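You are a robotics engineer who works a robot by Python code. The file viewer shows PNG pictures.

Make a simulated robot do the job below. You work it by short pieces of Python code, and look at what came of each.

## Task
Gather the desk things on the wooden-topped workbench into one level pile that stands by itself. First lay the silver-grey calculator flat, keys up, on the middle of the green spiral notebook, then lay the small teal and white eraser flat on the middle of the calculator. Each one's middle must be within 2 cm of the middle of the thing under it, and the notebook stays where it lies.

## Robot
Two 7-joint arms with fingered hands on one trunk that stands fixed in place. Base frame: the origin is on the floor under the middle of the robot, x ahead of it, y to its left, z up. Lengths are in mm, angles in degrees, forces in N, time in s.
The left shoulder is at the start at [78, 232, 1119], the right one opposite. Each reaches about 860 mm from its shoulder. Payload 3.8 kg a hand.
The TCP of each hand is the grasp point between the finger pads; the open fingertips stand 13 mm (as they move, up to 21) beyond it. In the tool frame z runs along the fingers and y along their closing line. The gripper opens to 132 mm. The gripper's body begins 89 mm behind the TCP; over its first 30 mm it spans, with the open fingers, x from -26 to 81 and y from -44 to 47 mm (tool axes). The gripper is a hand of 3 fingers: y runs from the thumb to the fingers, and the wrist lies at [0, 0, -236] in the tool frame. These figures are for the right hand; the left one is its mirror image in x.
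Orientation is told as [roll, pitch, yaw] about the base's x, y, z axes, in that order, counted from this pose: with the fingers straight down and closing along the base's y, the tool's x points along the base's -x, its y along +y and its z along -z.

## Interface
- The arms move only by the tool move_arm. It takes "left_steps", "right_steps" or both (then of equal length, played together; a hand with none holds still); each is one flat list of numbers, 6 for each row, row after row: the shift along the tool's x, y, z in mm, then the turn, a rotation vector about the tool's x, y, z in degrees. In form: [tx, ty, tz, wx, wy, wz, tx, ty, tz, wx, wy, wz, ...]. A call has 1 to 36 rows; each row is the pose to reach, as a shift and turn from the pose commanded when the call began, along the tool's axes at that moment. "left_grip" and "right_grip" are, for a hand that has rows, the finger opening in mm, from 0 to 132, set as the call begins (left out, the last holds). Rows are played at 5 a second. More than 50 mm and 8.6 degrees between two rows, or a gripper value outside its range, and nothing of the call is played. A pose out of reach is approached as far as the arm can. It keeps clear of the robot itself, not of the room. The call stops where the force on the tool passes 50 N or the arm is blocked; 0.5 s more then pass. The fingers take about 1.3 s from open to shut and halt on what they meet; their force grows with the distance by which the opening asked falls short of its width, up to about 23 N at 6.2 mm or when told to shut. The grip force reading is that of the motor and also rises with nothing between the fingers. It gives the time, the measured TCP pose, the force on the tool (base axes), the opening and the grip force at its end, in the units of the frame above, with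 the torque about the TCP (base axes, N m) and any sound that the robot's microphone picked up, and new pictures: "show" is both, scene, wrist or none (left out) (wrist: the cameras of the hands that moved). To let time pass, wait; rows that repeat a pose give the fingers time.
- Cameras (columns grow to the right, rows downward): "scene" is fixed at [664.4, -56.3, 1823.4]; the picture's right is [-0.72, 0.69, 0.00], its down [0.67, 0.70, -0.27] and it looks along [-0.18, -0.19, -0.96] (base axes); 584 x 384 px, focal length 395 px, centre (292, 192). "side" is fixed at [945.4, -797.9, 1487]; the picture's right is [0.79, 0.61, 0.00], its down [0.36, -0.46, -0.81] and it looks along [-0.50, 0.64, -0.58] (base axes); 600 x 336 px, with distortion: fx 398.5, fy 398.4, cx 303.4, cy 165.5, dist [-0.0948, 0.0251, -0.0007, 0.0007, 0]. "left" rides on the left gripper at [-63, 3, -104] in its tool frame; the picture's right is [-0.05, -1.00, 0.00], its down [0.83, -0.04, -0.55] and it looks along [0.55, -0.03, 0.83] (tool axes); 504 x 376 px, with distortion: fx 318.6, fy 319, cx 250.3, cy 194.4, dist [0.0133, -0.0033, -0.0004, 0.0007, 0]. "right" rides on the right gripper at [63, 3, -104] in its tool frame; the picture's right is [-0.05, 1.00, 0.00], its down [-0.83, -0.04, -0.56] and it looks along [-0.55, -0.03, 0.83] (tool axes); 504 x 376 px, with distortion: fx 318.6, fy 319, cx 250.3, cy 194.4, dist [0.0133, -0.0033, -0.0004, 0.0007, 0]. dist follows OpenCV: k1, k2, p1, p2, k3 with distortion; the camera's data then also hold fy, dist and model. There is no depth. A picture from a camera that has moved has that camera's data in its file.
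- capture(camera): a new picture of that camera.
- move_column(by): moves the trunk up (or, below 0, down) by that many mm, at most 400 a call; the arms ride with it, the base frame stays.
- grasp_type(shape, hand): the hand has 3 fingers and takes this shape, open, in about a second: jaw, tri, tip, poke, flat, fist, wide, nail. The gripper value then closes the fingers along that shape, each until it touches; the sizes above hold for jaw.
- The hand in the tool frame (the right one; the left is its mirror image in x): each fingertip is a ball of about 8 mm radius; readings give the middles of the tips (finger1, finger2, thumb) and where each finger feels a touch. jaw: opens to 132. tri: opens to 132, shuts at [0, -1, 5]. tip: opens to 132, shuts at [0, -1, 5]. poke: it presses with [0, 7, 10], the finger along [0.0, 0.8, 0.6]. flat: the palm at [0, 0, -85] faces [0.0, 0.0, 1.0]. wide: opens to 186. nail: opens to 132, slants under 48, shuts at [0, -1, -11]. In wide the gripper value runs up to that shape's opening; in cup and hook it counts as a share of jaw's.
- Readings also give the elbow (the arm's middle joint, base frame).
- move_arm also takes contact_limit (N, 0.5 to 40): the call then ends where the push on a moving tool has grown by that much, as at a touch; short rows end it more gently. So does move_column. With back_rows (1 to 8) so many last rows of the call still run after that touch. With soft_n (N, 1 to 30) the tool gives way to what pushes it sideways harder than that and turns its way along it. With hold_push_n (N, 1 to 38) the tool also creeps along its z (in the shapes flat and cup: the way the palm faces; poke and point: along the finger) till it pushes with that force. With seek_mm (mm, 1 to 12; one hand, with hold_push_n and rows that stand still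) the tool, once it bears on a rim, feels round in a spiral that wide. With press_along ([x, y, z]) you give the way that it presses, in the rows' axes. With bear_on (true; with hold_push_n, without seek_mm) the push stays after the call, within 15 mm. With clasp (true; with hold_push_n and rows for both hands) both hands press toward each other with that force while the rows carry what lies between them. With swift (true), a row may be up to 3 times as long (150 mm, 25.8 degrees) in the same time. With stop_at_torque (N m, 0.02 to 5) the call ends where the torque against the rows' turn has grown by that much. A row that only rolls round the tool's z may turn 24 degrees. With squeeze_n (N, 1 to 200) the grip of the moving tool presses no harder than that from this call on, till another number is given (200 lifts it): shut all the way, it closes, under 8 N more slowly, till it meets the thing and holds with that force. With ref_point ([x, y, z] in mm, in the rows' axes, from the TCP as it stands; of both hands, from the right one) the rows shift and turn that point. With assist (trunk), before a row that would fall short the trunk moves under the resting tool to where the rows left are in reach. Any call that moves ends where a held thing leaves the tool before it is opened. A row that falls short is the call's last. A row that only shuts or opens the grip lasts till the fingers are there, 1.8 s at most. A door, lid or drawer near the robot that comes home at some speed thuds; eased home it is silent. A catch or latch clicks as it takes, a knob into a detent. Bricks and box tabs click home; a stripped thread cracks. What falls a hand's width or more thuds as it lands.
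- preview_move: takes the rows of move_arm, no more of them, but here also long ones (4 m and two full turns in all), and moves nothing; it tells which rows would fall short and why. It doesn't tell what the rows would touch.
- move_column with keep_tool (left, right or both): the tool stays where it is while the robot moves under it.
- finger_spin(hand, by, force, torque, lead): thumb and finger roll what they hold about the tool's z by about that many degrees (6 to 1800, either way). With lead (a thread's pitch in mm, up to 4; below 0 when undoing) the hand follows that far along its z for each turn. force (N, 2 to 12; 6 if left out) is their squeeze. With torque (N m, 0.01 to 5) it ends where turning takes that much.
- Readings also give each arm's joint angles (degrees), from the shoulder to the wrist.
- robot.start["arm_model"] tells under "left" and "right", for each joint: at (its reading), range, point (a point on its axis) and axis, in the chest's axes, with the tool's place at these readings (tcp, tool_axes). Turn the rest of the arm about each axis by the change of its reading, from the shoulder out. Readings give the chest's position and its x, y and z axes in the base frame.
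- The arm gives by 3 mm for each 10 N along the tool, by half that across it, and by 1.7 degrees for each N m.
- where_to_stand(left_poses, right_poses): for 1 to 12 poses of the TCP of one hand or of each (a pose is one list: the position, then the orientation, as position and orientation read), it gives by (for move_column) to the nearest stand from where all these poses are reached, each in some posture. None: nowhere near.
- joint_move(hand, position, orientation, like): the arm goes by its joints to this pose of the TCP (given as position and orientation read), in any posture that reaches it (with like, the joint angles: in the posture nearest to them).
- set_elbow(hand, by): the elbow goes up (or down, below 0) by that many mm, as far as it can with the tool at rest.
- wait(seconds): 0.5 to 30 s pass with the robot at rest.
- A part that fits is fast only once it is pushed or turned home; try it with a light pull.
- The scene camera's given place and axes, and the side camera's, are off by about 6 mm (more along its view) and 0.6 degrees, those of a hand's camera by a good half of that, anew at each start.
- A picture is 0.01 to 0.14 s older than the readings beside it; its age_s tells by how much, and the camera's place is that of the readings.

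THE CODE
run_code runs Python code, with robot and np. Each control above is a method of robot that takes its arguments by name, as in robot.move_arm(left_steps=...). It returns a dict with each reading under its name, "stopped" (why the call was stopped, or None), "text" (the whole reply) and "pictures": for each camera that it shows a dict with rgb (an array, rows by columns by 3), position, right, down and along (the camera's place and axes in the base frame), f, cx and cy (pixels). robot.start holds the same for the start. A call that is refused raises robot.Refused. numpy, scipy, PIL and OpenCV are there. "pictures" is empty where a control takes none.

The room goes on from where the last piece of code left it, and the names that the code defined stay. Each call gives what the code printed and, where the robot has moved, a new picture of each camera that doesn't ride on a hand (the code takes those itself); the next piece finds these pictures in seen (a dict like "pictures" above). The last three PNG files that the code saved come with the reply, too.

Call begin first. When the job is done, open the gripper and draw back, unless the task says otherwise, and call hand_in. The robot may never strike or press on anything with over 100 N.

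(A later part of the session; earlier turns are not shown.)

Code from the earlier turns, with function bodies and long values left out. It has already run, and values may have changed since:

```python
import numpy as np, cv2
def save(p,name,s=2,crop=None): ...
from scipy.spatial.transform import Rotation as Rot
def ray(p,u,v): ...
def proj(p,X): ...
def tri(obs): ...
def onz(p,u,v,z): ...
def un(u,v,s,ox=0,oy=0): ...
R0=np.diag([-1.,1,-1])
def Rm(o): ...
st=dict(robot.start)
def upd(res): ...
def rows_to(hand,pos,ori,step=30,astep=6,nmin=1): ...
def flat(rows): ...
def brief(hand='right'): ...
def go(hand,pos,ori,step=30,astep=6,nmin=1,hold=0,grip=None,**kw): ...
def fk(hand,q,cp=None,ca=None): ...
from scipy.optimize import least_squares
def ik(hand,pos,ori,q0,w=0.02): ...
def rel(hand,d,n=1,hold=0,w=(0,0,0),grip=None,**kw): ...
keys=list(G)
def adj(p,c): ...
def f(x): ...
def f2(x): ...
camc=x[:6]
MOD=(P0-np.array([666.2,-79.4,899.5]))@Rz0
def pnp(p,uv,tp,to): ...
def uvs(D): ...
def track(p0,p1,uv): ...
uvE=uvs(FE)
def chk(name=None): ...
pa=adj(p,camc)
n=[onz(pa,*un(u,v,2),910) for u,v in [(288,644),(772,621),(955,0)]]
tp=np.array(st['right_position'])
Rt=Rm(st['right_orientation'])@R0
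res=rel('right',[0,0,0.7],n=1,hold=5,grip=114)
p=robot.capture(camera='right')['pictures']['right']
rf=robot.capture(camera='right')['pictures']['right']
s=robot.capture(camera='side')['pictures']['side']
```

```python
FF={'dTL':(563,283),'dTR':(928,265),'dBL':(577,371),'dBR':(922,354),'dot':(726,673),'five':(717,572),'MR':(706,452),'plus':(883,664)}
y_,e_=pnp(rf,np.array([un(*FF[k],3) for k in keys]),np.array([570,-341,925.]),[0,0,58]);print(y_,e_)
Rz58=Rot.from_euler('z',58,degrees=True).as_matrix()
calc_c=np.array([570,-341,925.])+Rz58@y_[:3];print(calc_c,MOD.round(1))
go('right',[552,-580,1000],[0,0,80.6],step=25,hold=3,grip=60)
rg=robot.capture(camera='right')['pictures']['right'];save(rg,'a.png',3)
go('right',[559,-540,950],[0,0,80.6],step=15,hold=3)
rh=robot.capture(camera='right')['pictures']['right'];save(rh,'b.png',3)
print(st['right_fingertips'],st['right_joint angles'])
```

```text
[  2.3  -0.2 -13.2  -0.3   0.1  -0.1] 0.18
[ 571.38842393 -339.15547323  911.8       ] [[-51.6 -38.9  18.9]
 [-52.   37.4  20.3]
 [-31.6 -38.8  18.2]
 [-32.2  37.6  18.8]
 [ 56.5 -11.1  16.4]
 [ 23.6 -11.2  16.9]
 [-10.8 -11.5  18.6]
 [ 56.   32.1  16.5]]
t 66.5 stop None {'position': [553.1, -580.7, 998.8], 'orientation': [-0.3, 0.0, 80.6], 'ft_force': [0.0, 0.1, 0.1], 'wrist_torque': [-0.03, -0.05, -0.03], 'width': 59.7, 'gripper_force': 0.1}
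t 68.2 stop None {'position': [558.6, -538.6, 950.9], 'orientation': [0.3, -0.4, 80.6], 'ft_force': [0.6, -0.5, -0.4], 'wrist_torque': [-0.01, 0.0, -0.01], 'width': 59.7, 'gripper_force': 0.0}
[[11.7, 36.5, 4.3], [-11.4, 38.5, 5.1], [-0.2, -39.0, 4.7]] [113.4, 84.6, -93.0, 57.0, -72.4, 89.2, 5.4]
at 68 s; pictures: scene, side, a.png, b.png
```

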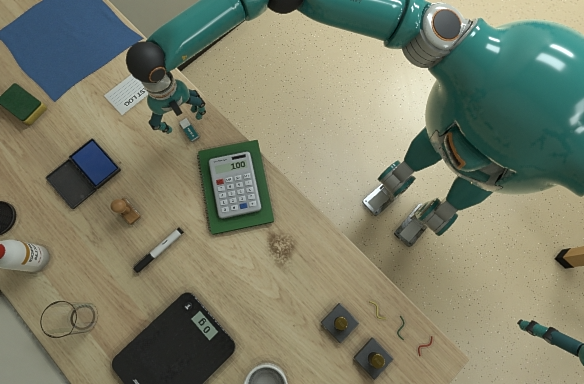

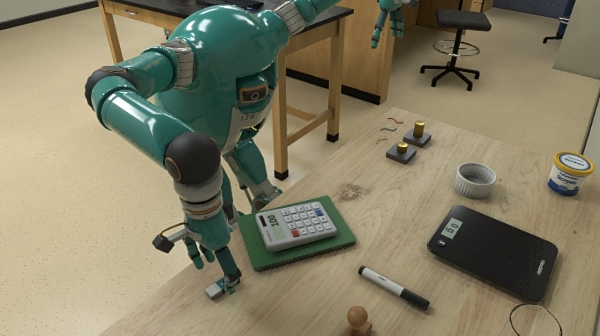

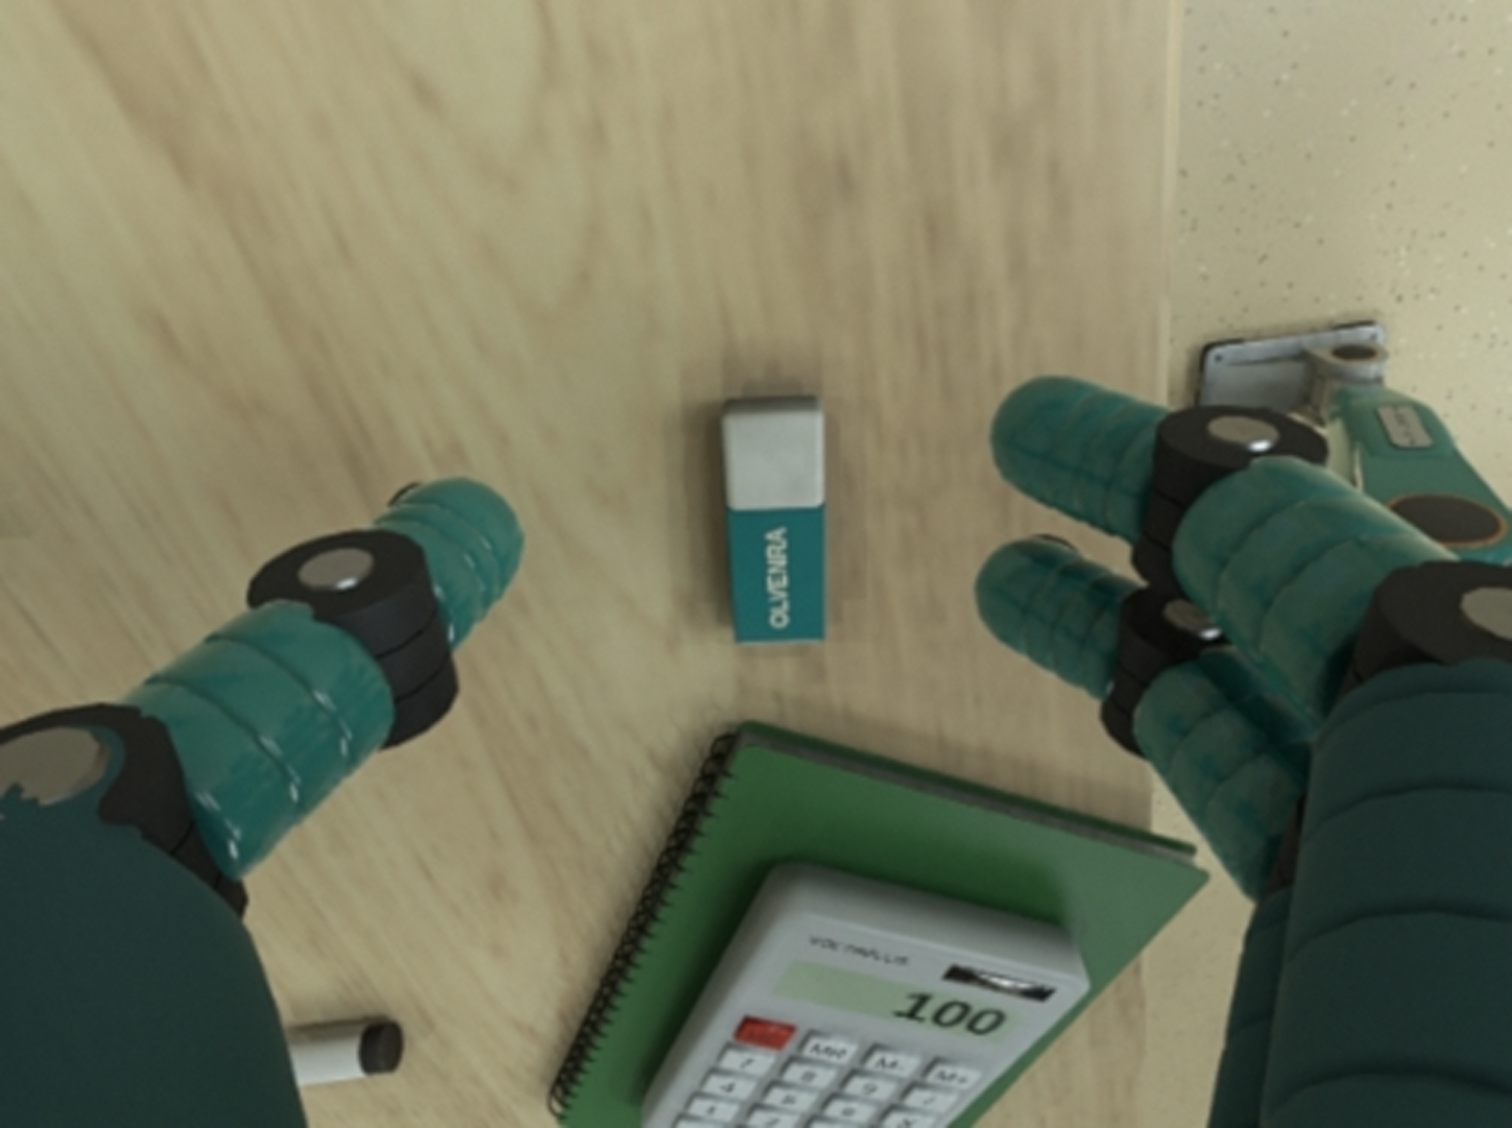

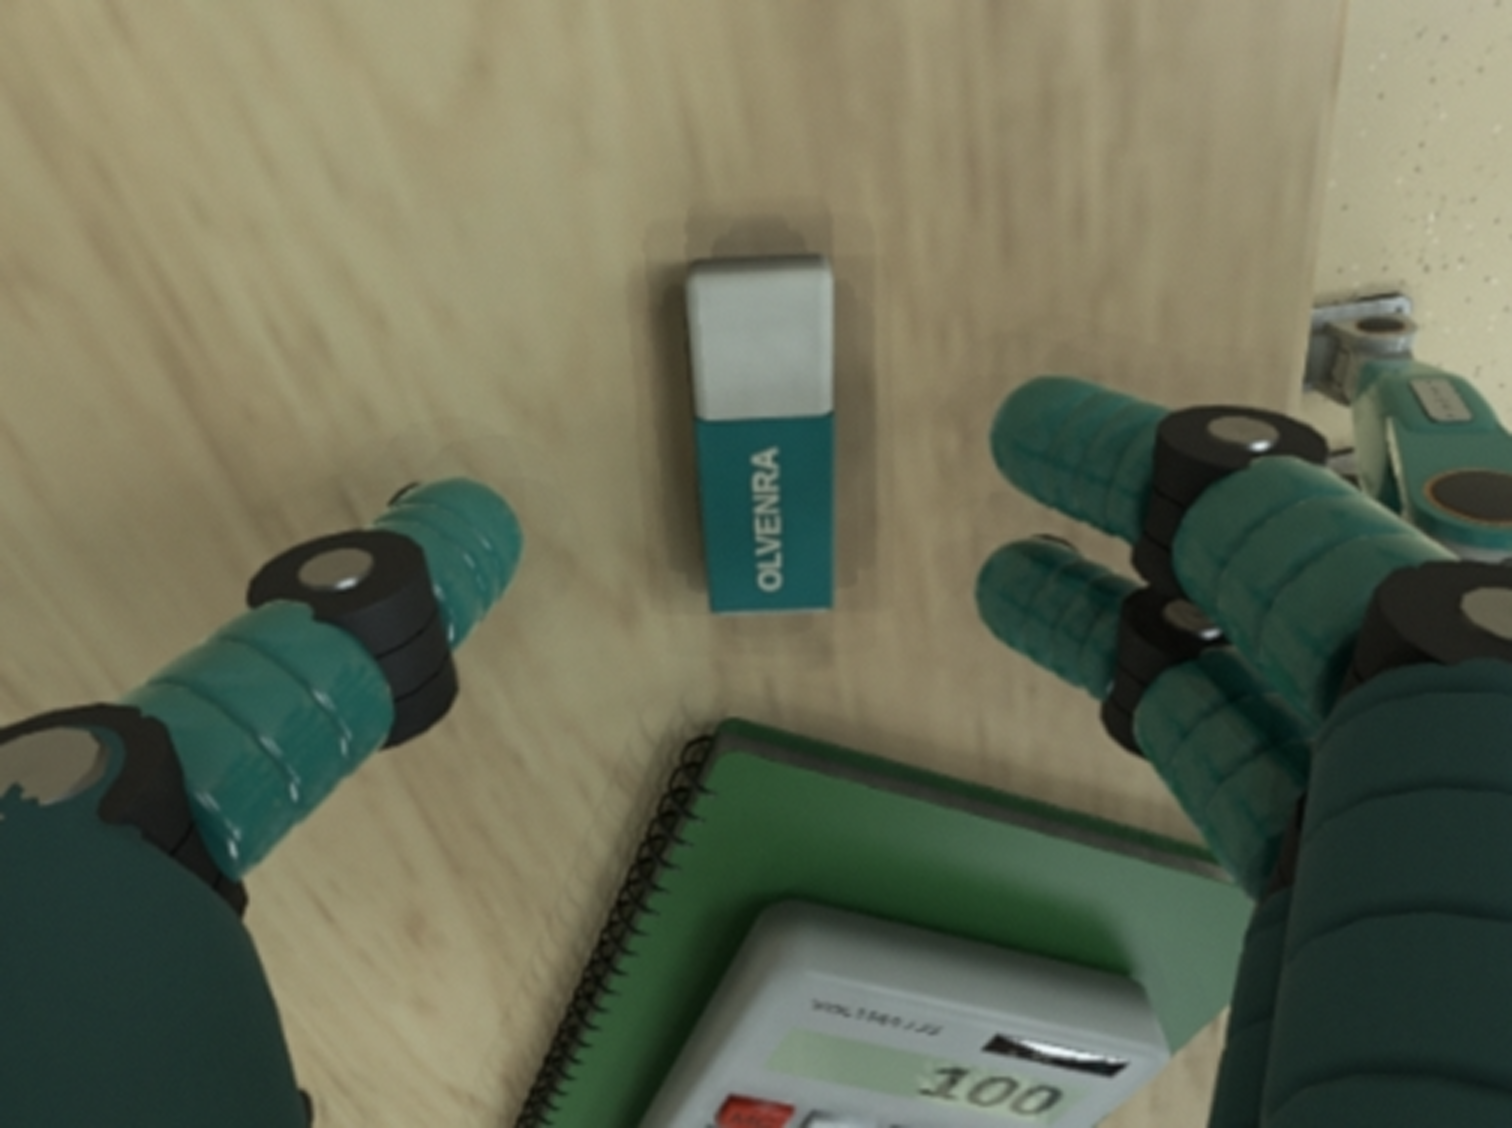

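```python
for cc in (np.zeros(6),camc):
    g_,h_=adj(rg,cc),adj(rh,cc)
    for a,b in [((736,642),(711,611)),((825,639),(832,608)),((727,509),(697,419)),((825,506),(833,414))]:
        print(tri([(g_,*un(*a,3)),(h_,*un(*b,3))]))
    Q=np.array([onz(h_,*un(u,v,3),911) for u,v in [(686,275),(833,268),(832,611),(711,614)]]);print(Q.round(1),Q.mean(0))
    print([(np.linalg.norm(Q[(i+1)%4]-Q[i]).round(1),np.degrees(np.arctan2(*(Q[(i+1)%4]-Q[i])[1::-1])).round(1)) for i in range(4)])
for g in (20,36):
    rel('right',[0,0,0],hold=3,grip=g);print(st['right_fingertips'])
```

```text
(array([ 576.4, -497.2,  903.9]), [0.1, 0.1])
(array([ 553.5, -493.8,  904.8]), [0.3, 0.3])
(array([ 568.7, -538.7,  909. ]), [0.3, 0.3])
(array([ 546.7, -535.9,  911.2]), [0.2, 0.2])
[[ 564.1 -562.2  911. ]
 [ 542.7 -558.6  911. ]
 [ 553.1 -497.3  911. ]
 [ 575.  -501.4  911. ]] [ 558.7499834  -529.88121702  911.        ]
[(np.float64(21.7), np.float64(170.4)), (np.float64(62.1), np.float64(80.3)), (np.float64(22.3), np.float64(-10.6)), (np.float64(61.7), np.float64(-100.2))]
(array([ 574.3, -498.2,  904.3]), [0.2, 0.2])
(array([ 552.2, -484.9,  891.5]), [0.1, 0.1])
(array([ 567.4, -538.4,  907.1]), [0.0, 0.0])
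(array([ 545.2, -534.6,  907.1]), [0.1, 0.1])
[[ 563.1 -562.6  911. ]
 [ 541.7 -559.1  911. ]
 [ 551.6 -498.1  911. ]
 [ 573.4 -502.   911. ]] [ 557.42862048 -530.4591199   911.        ]
[(np.float64(21.7), np.float64(170.8)), (np.float64(61.8), np.float64(80.8)), (np.float64(22.2), np.float64(-10.3)), (np.float64(61.4), np.float64(-99.7))]
t 70.2 stop None {'position': [558.5, -538.9, 951.0], 'orientation': [0.2, -0.2, 80.6], 'ft_force': [0.2, -0.4, -0.6], 'wrist_torque': [0.0, -0.01, 0.0], 'width': 19.8, 'gripper_force': 0.1}
[[12.2, 18.4, 4.6], [-12.6, 16.3, 5.2], [-0.3, -18.5, 4.8]]
t 71.6 stop None {'position': [558.5, -538.9, 951.0], 'orientation': [0.2, -0.2, 80.6], 'ft_force': [-0.7, -0.7, 0.4], 'wrist_torque': [0.0, 0.04, -0.03], 'width': 36.3, 'gripper_force': 0.0}
[[11.8, 26.3, 4.3], [-12.3, 25.6, 4.7], [0.8, -27.5, 4.2]]
at 72 s; pictures: scene, side
```

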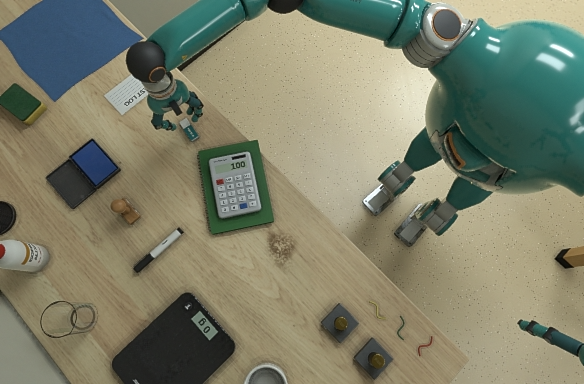

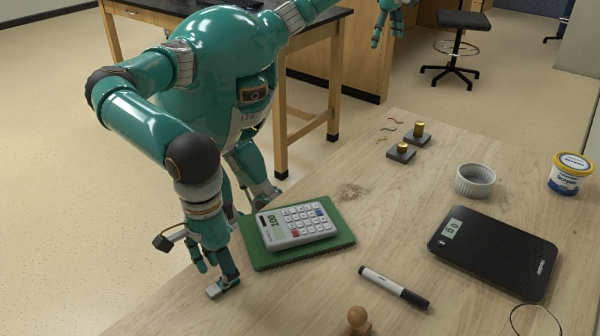

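```python
go('right',[558.5,-531,930],[0,0,80.4],step=6,hold=2)
p=robot.capture(camera='right')['pictures']['right'];save(p,'a.png',2)
res=rel('right',[0,0,-22],n=16,contact_limit=2.5)
print({k:v for k,v in res.items() if k.startswith('right')})
ri=robot.capture(camera='right')['pictures']['right'];save(ri,'b.png',2)
s=robot.capture(camera='side')['pictures']['side'];save(s,'c.png',10,(180,235,280,315))
```

```text
t 72.9 stop None {'position': [558.2, -530.0, 928.8], 'orientation': [-0.2, 0.1, 80.7], 'ft_force': [-0.3, 0.1, -0.2], 'wrist_torque': [-0.03, -0.02, -0.04], 'width': 36.3, 'gripper_force': 0.0}
t 76.1 stop stopped in row 13 (right hand): the force on the tool changed by as much as was asked; the commanded pose now lies on the row's line, as far along as the tool got {'position': [558.1, -530.8, 913.7], 'orientation': [0.1, 0.2, 80.8], 'ft_force': [0.1, 0.4, -0.2], 'wrist_torque': [0.02, 0.0, 0.0], 'width': 36.7, 'gripper_force': 0.1}
{'right_position': [558.1, -530.8, 913.7], 'right_orientation': [0.1, 0.2, 80.8], 'right_ft_force': [0.1, 0.4, -0.2], 'right_wrist_torque': [0.02, 0.0, 0.0], 'right_width': 36.7, 'right_gripper_force': 0.1, 'right_shape': 'jaw', 'right_fingertips': [[11.8, 26.3, 4.3], [-12.3, 25.6, 4.7], [0.8, -27.5, 4.2]], 'right_joint angles': [111.6, 84.9, -96.5, 61.1, -71.0, 83.4, 7.6], 'right_elbow': [260.6, -492.2, 1173.4], "right joints allow a turn about the tool's z of": [160.0, -180.0]}
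at 76 s; pictures: scene, side, a.png, b.png, c.png
```

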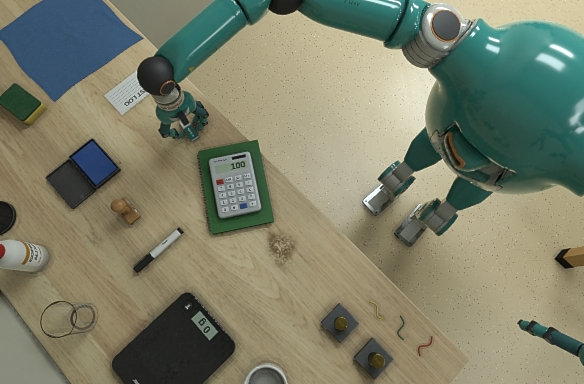

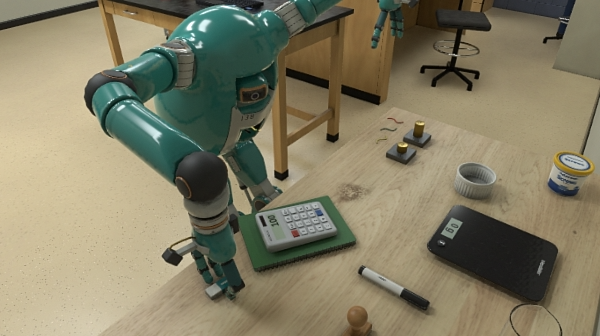

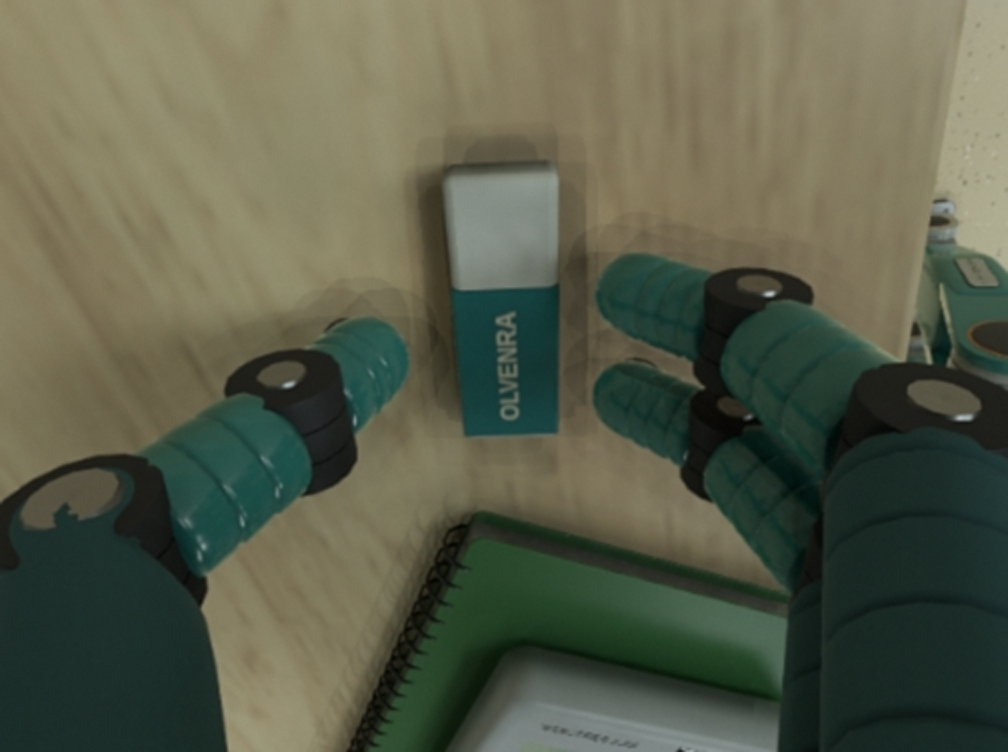

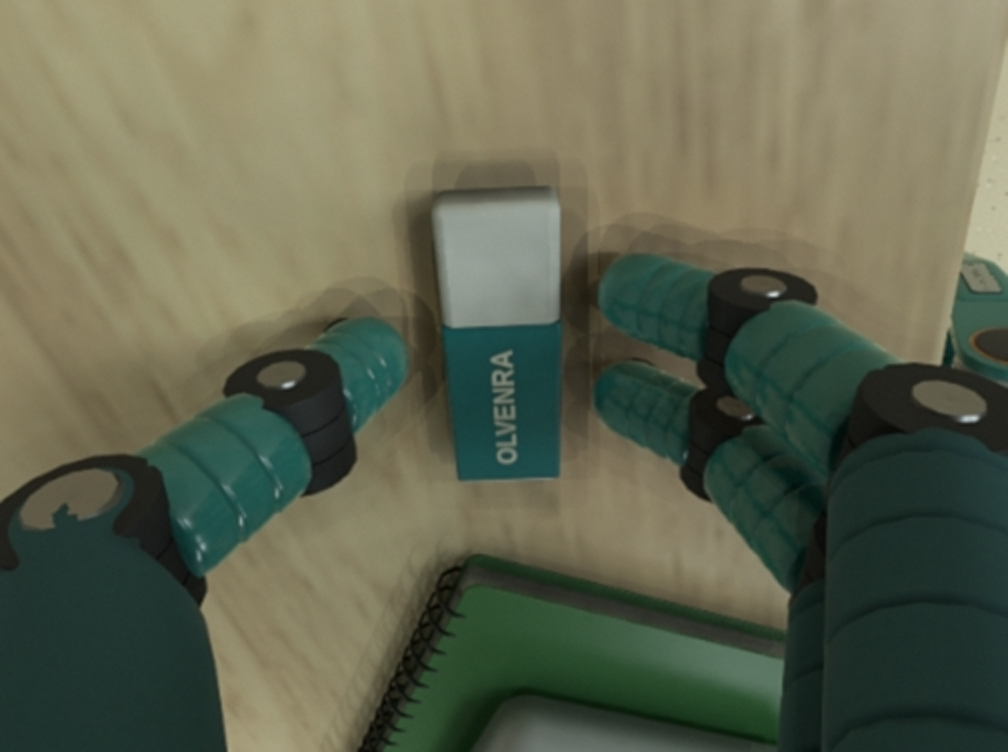

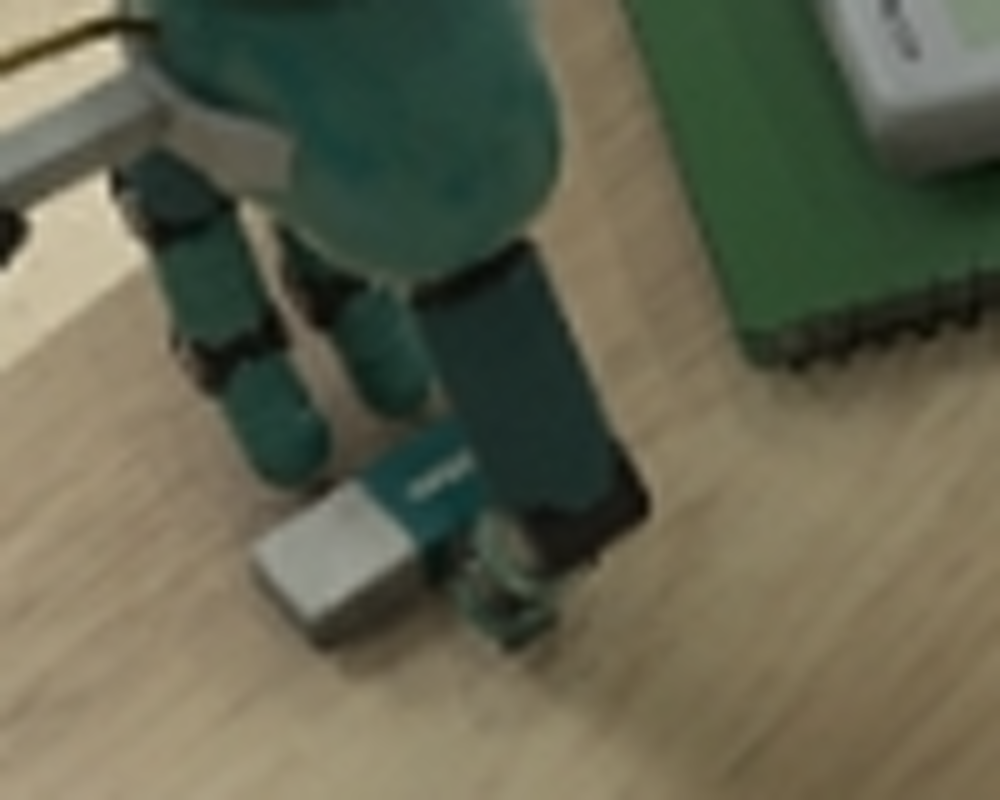

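```python
res=rel('right',[0,0,-0.3],n=1,hold=6,grip=0,squeeze_n=9)
print({k:v for k,v in res.items() if k.startswith('right')})
ez=st['right_position'][2]
rj=robot.capture(camera='right')['pictures']['right'];save(rj,'a.png',2)
rel('right',[0,0,10],n=5,hold=2)
res=upd(robot.wait(seconds=2));print({k:v for k,v in res.items() if k.startswith('right')})
rk=robot.capture(camera='right')['pictures']['right'];save(rk,'b.png',2)
s=robot.capture(camera='side')['pictures']['side'];save(s,'c.png',10,(180,235,280,315))
```

```text
t 77.8 stop None {'position': [559.2, -531.5, 914.9], 'orientation': [0.1, 0.2, 80.8], 'ft_force': [0.1, 1.0, 1.0], 'wrist_torque': [-0.01, 0.02, 0.02], 'width': 19.4, 'gripper_force': 8.9}
{'right_position': [559.2, -531.5, 914.9], 'right_orientation': [0.1, 0.2, 80.8], 'right_ft_force': [0.1, 1.0, 1.0], 'right_mean force': [-0.09, -0.21, 1.23], 'right_wrist_torque': [-0.01, 0.02, 0.02], 'right_width': 19.4, 'right_gripper_force': 8.9, 'right_shape': 'jaw', 'right_fingertips': [[12.1, 17.3, 5.2], [-12.4, 17.3, 4.8], [0.2, -18.2, 4.1]], 'right_touch': [[11.1, 12.5, 7.8], [-12.2, 11.3, 4.9], [-0.3, -10.5, 3.9]], 'right_joint angles': [111.5, 84.7, -96.4, 60.7, -70.9, 83.4, 7.4], 'right_elbow': [264.1, -493.4, 1175.5], "right joints allow a turn about the tool's z of": [160.0, -180.0]}
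t 79.3 stop None {'position': [558.8, -532.1, 923.8], 'orientation': [0.1, 0.2, 80.8], 'ft_force': [0.1, -0.1, -0.1], 'wrist_torque': [0.0, -0.03, 0.01], 'width': 19.4, 'gripper_force': 8.7}
{'right_position': [559.3, -531.2, 925.5], 'right_orientation': [0.1, 0.2, 80.8], 'right_ft_force': [-0.2, -0.1, -0.9], 'right_mean force': [0.35, 0.06, -0.11], 'right_wrist_torque': [0.0, -0.04, 0.01], 'right_width': 19.4, 'right_gripper_force': 9.3, 'right_shape': 'jaw', 'right_fingertips': [[12.1, 17.3, 5.2], [-12.4, 17.3, 4.8], [-0.1, -16.6, 4.0]], 'right_touch': [[10.9, 11.0, 4.8], [-12.1, 10.7, 5.7], [0.4, -11.1, 3.8]], 'right_joint angles': [112.6, 84.7, -96.0, 60.2, -71.3, 84.9, 7.3], 'right_elbow': [261.5, -490.7, 1178.3]}
at 81 s; pictures: scene, side, a.png, b.png, c.png
```

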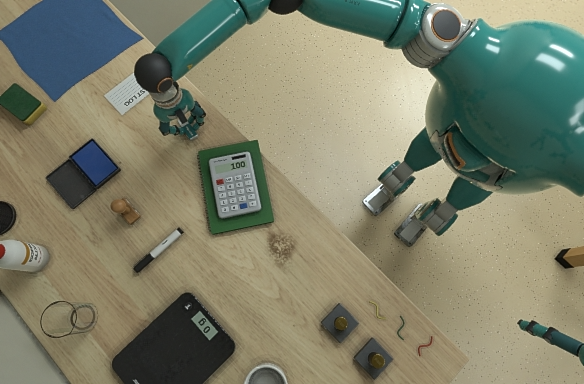

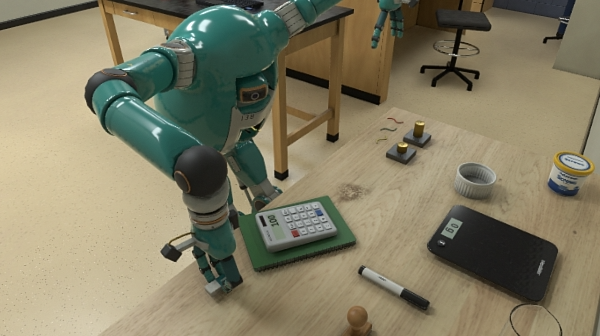

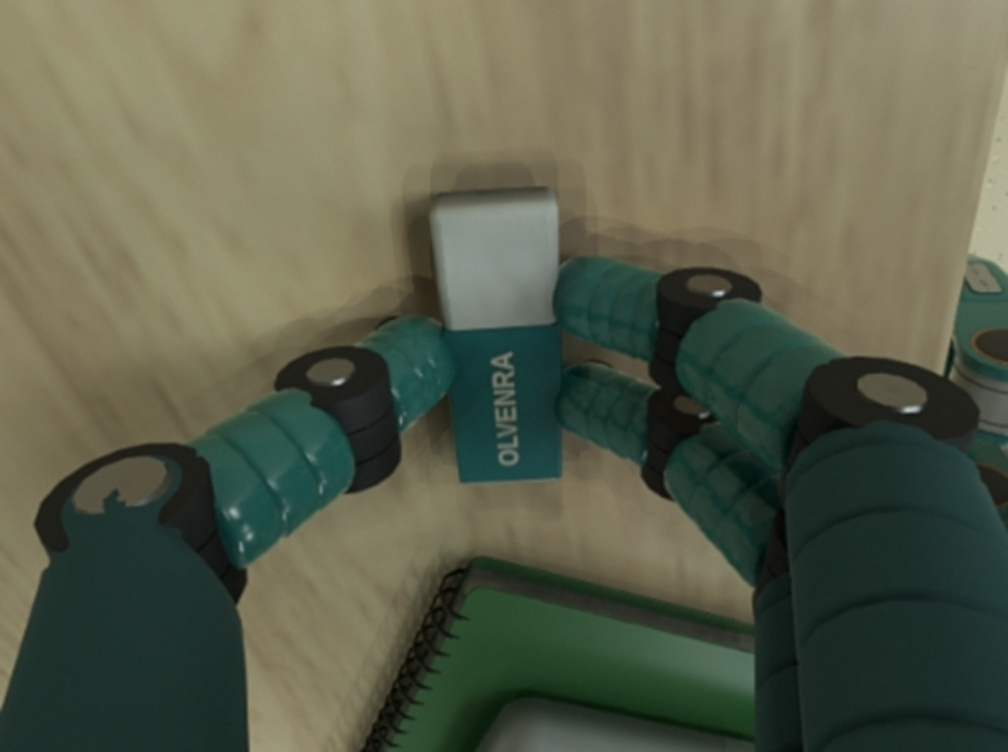

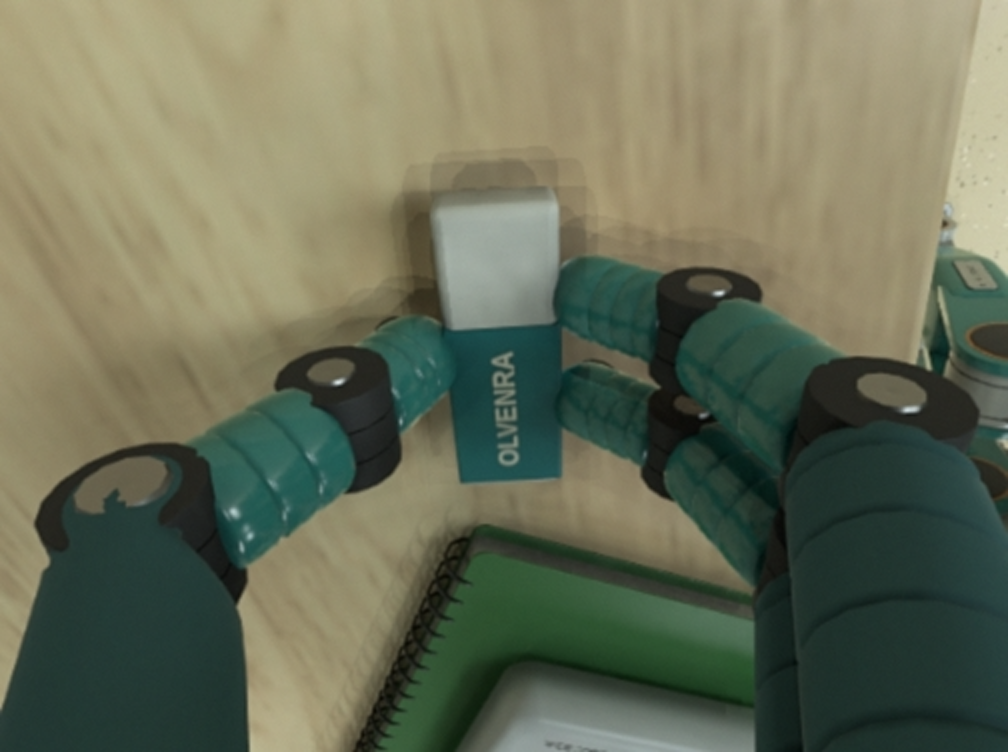

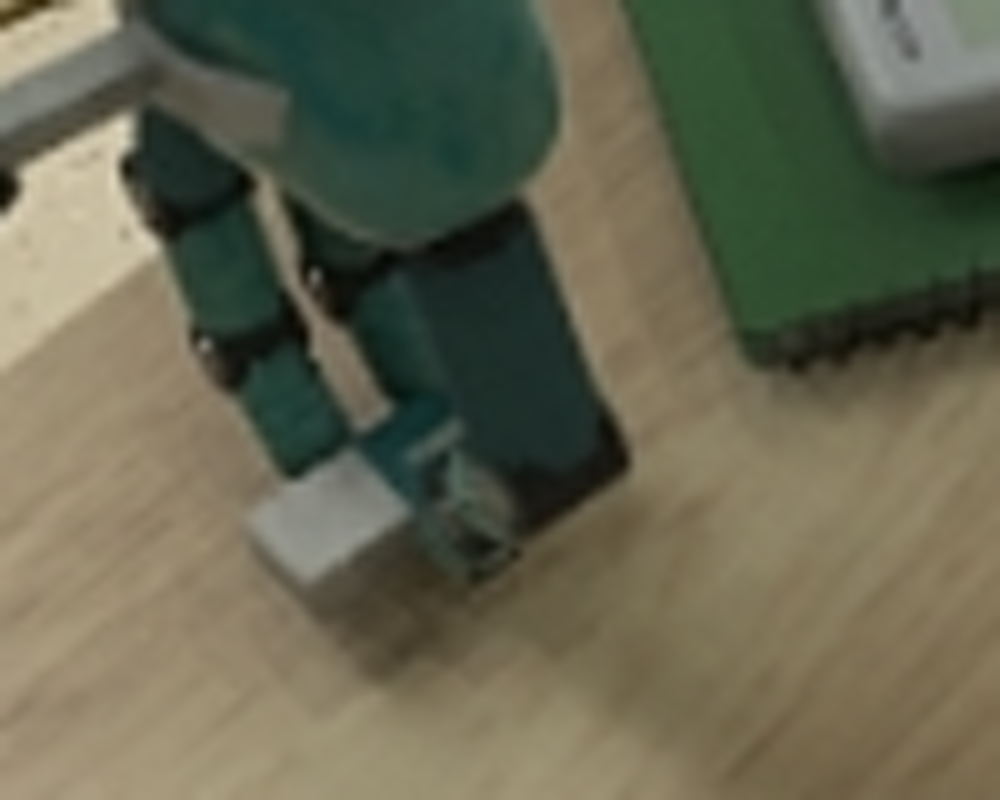

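```python
go('right',[560,-525,958],[0,0,80],step=5)
if not st['stopped']: go('right',[565,-435,958],[0,1,69],step=7,astep=2)
if not st['stopped']: go('right',[571,-340,956],[0,2,58],step=7,astep=2,hold=3)
print(st.get('right_touch'))
rl=robot.capture(camera='right')['pictures']['right'];save(rl,'b.png',3)
s=robot.capture(camera='side')['pictures']['side'];save(s,'c.png',8,(230,170,370,290))
```

```text
t 83.0 stop None {'position': [560.4, -526.2, 957.5], 'orientation': [0.1, 0.1, 79.6], 'ft_force': [-0.6, -0.5, -0.8], 'wrist_torque': [0.01, 0.0, -0.01], 'width': 19.4, 'gripper_force': 8.9}
t 86.2 stop None {'position': [564.5, -434.7, 958.3], 'orientation': [-0.2, 0.8, 69.0], 'ft_force': [0.8, -0.6, -0.1], 'wrist_torque': [-0.03, -0.05, -0.02], 'width': 20.4, 'gripper_force': 8.5}
t 89.7 stop None {'position': [569.9, -339.4, 954.9], 'orientation': [0.0, 1.9, 58.4], 'ft_force': [-0.3, 0.4, 0.1], 'wrist_torque': [-0.01, 0.02, 0.02], 'width': 20.4, 'gripper_force': 8.7}
[[10.4, 10.5, 5.3], [-11.2, 10.4, 3.4], [-0.1, -11.1, 4.4]]
at 90 s; pictures: scene, side, b.png, c.png
```

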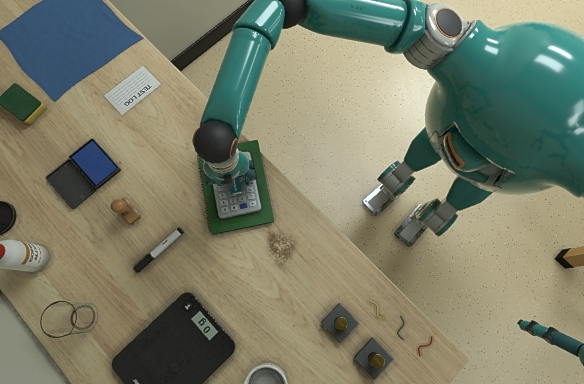

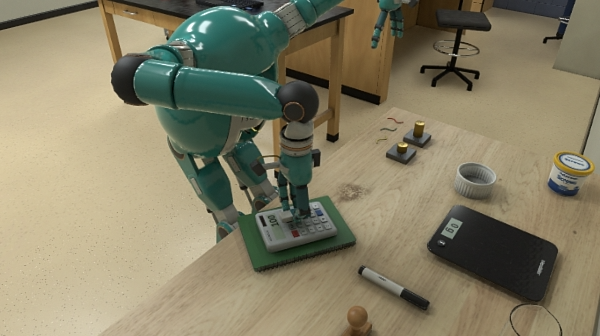

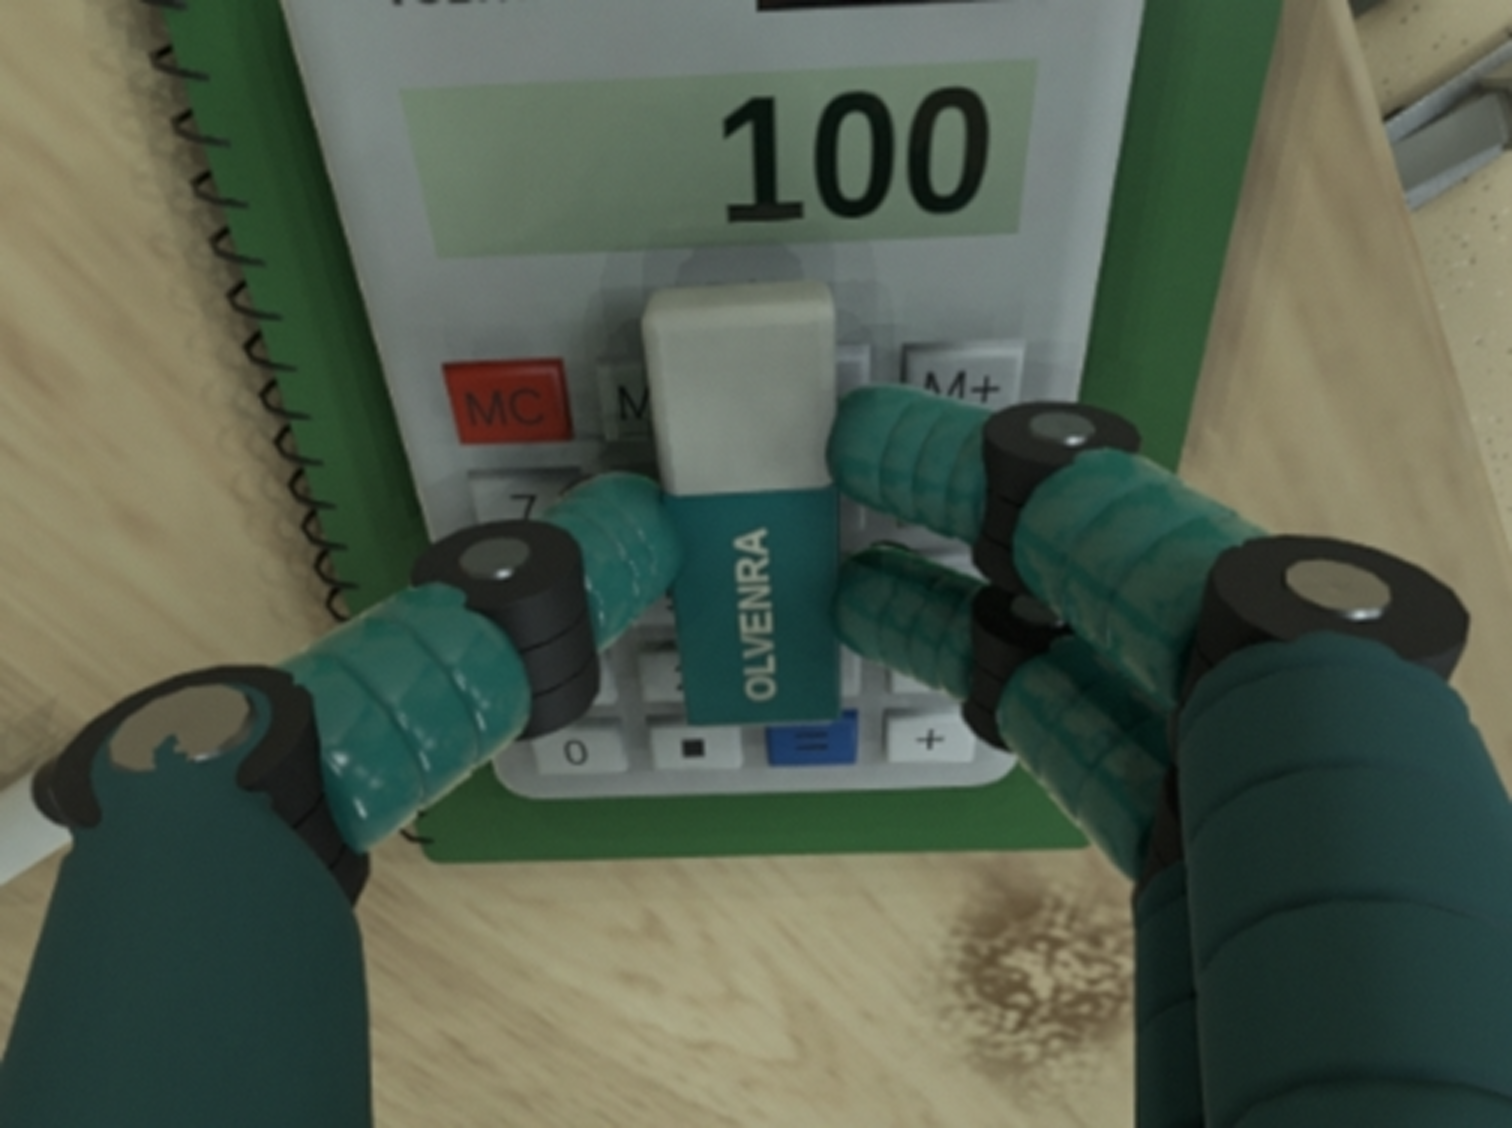

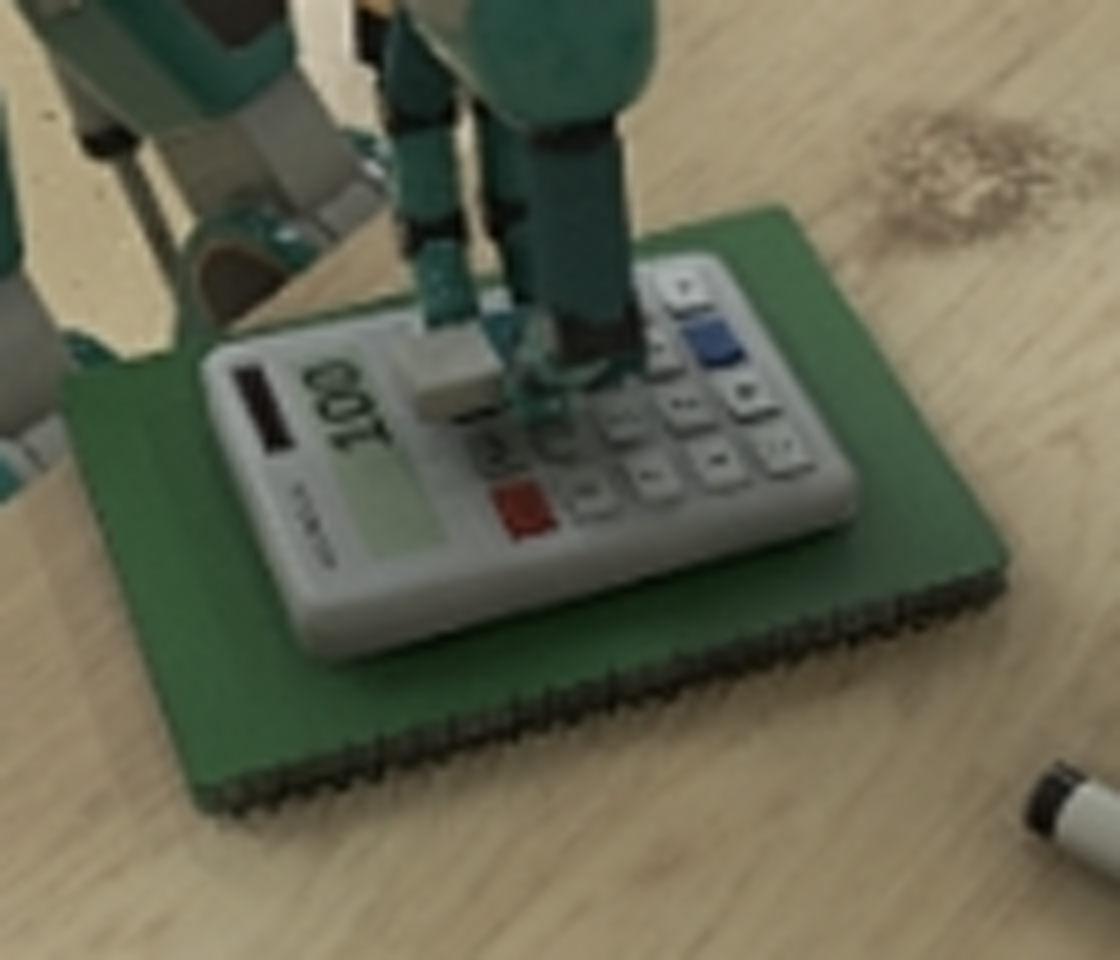

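```python
tp=np.array(st['right_position']);Rt=Rm(st['right_orientation'])@R0;pa=adj(rl,camc)
idx=[0,1,2,3,4,7];uv=np.array([un(*a,3) for a in [(400,88),(1039,58),(438,258),(1019,233),(693,748),(930,740)]])
def g(y): return (proj(pa,(MOD[idx]@Rot.from_rotvec(y[3:],degrees=True).as_matrix().T+y[:3])@Rz58.T+tp)-uv).ravel()
s2=least_squares(g,[0,0,-40,0,0,0]);print(s2.x.round(1),np.sqrt((s2.fun**2).mean()))
Q=np.array([onz(pa,*un(u,v,3),tp[2]-3) for u,v in [(642,312),(834,303),(840,722),(687,726)]]);Qe=(Q-tp)@Rz58;print(Qe.round(1),Qe.mean(0))
```

```text
[  0.6  -0.5 -42.    0.4   0.1  -0. ] 0.12986472772882418
[[-28.7 -10.5  -3. ]
 [-28.9  11.5  -3. ]
 [ 33.   13.   -3. ]
 [ 32.8  -9.8  -3. ]] [ 2.04853387  1.06376748 -3.        ]
at 90 s; pictures: none, as the robot has not moved
```

```python
rel('right',Rz58@np.array([0,-1,-6.]),n=4,hold=2)
res=rel('right',[0,0,-6],n=12,contact_limit=1.2)
print({k:v for k,v in res.items() if k.startswith('right')})
rm=robot.capture(camera='right')['pictures']['right'];save(rm,'b.png',3)
s=robot.capture(camera='side')['pictures']['side'];save(s,'c.png',8,(230,170,370,290))
```

```text
t 91.0 stop None {'position': [572.0, -339.2, 949.5], 'orientation': [0.0, 1.9, 58.4], 'ft_force': [-0.1, -0.6, -0.1], 'wrist_torque': [0.0, 0.01, 0.0], 'width': 20.4, 'gripper_force': 9.2}
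t 94.2 stop stopped in row 12 (right hand): the force on the tool changed by as much as was asked; the commanded pose now lies on the row's line, as far along as the tool got {'position': [570.1, -341.4, 943.3], 'orientation': [0.0, 1.9, 58.4], 'ft_force': [0.1, -0.2, -0.2], 'wrist_torque': [-0.01, -0.03, 0.01], 'width': 20.5, 'gripper_force': 9.4}
{'right_position': [570.1, -341.4, 943.3], 'right_orientation': [0.0, 1.9, 58.4], 'right_ft_force': [0.1, -0.2, -0.2], 'right_wrist_torque': [-0.01, -0.03, 0.01], 'right_width': 20.5, 'right_gripper_force': 9.4, 'right_shape': 'jaw', 'right_fingertips': [[11.9, 16.3, 5.2], [-12.2, 16.8, 3.7], [0.5, -17.3, 3.7]], 'right_touch': [[11.2, 11.4, 4.7], [-12.0, 11.0, 4.3], [-0.2, -11.9, 3.6]], 'right_joint angles': [122.4, 76.0, -96.3, 81.4, -72.7, 86.0, 60.7], 'right_elbow': [299.4, -452.2, 1199.3], "right joints allow a turn about the tool's z of": [110.0, -230.0]}
at 94 s; pictures: scene, side, b.png, c.png
```

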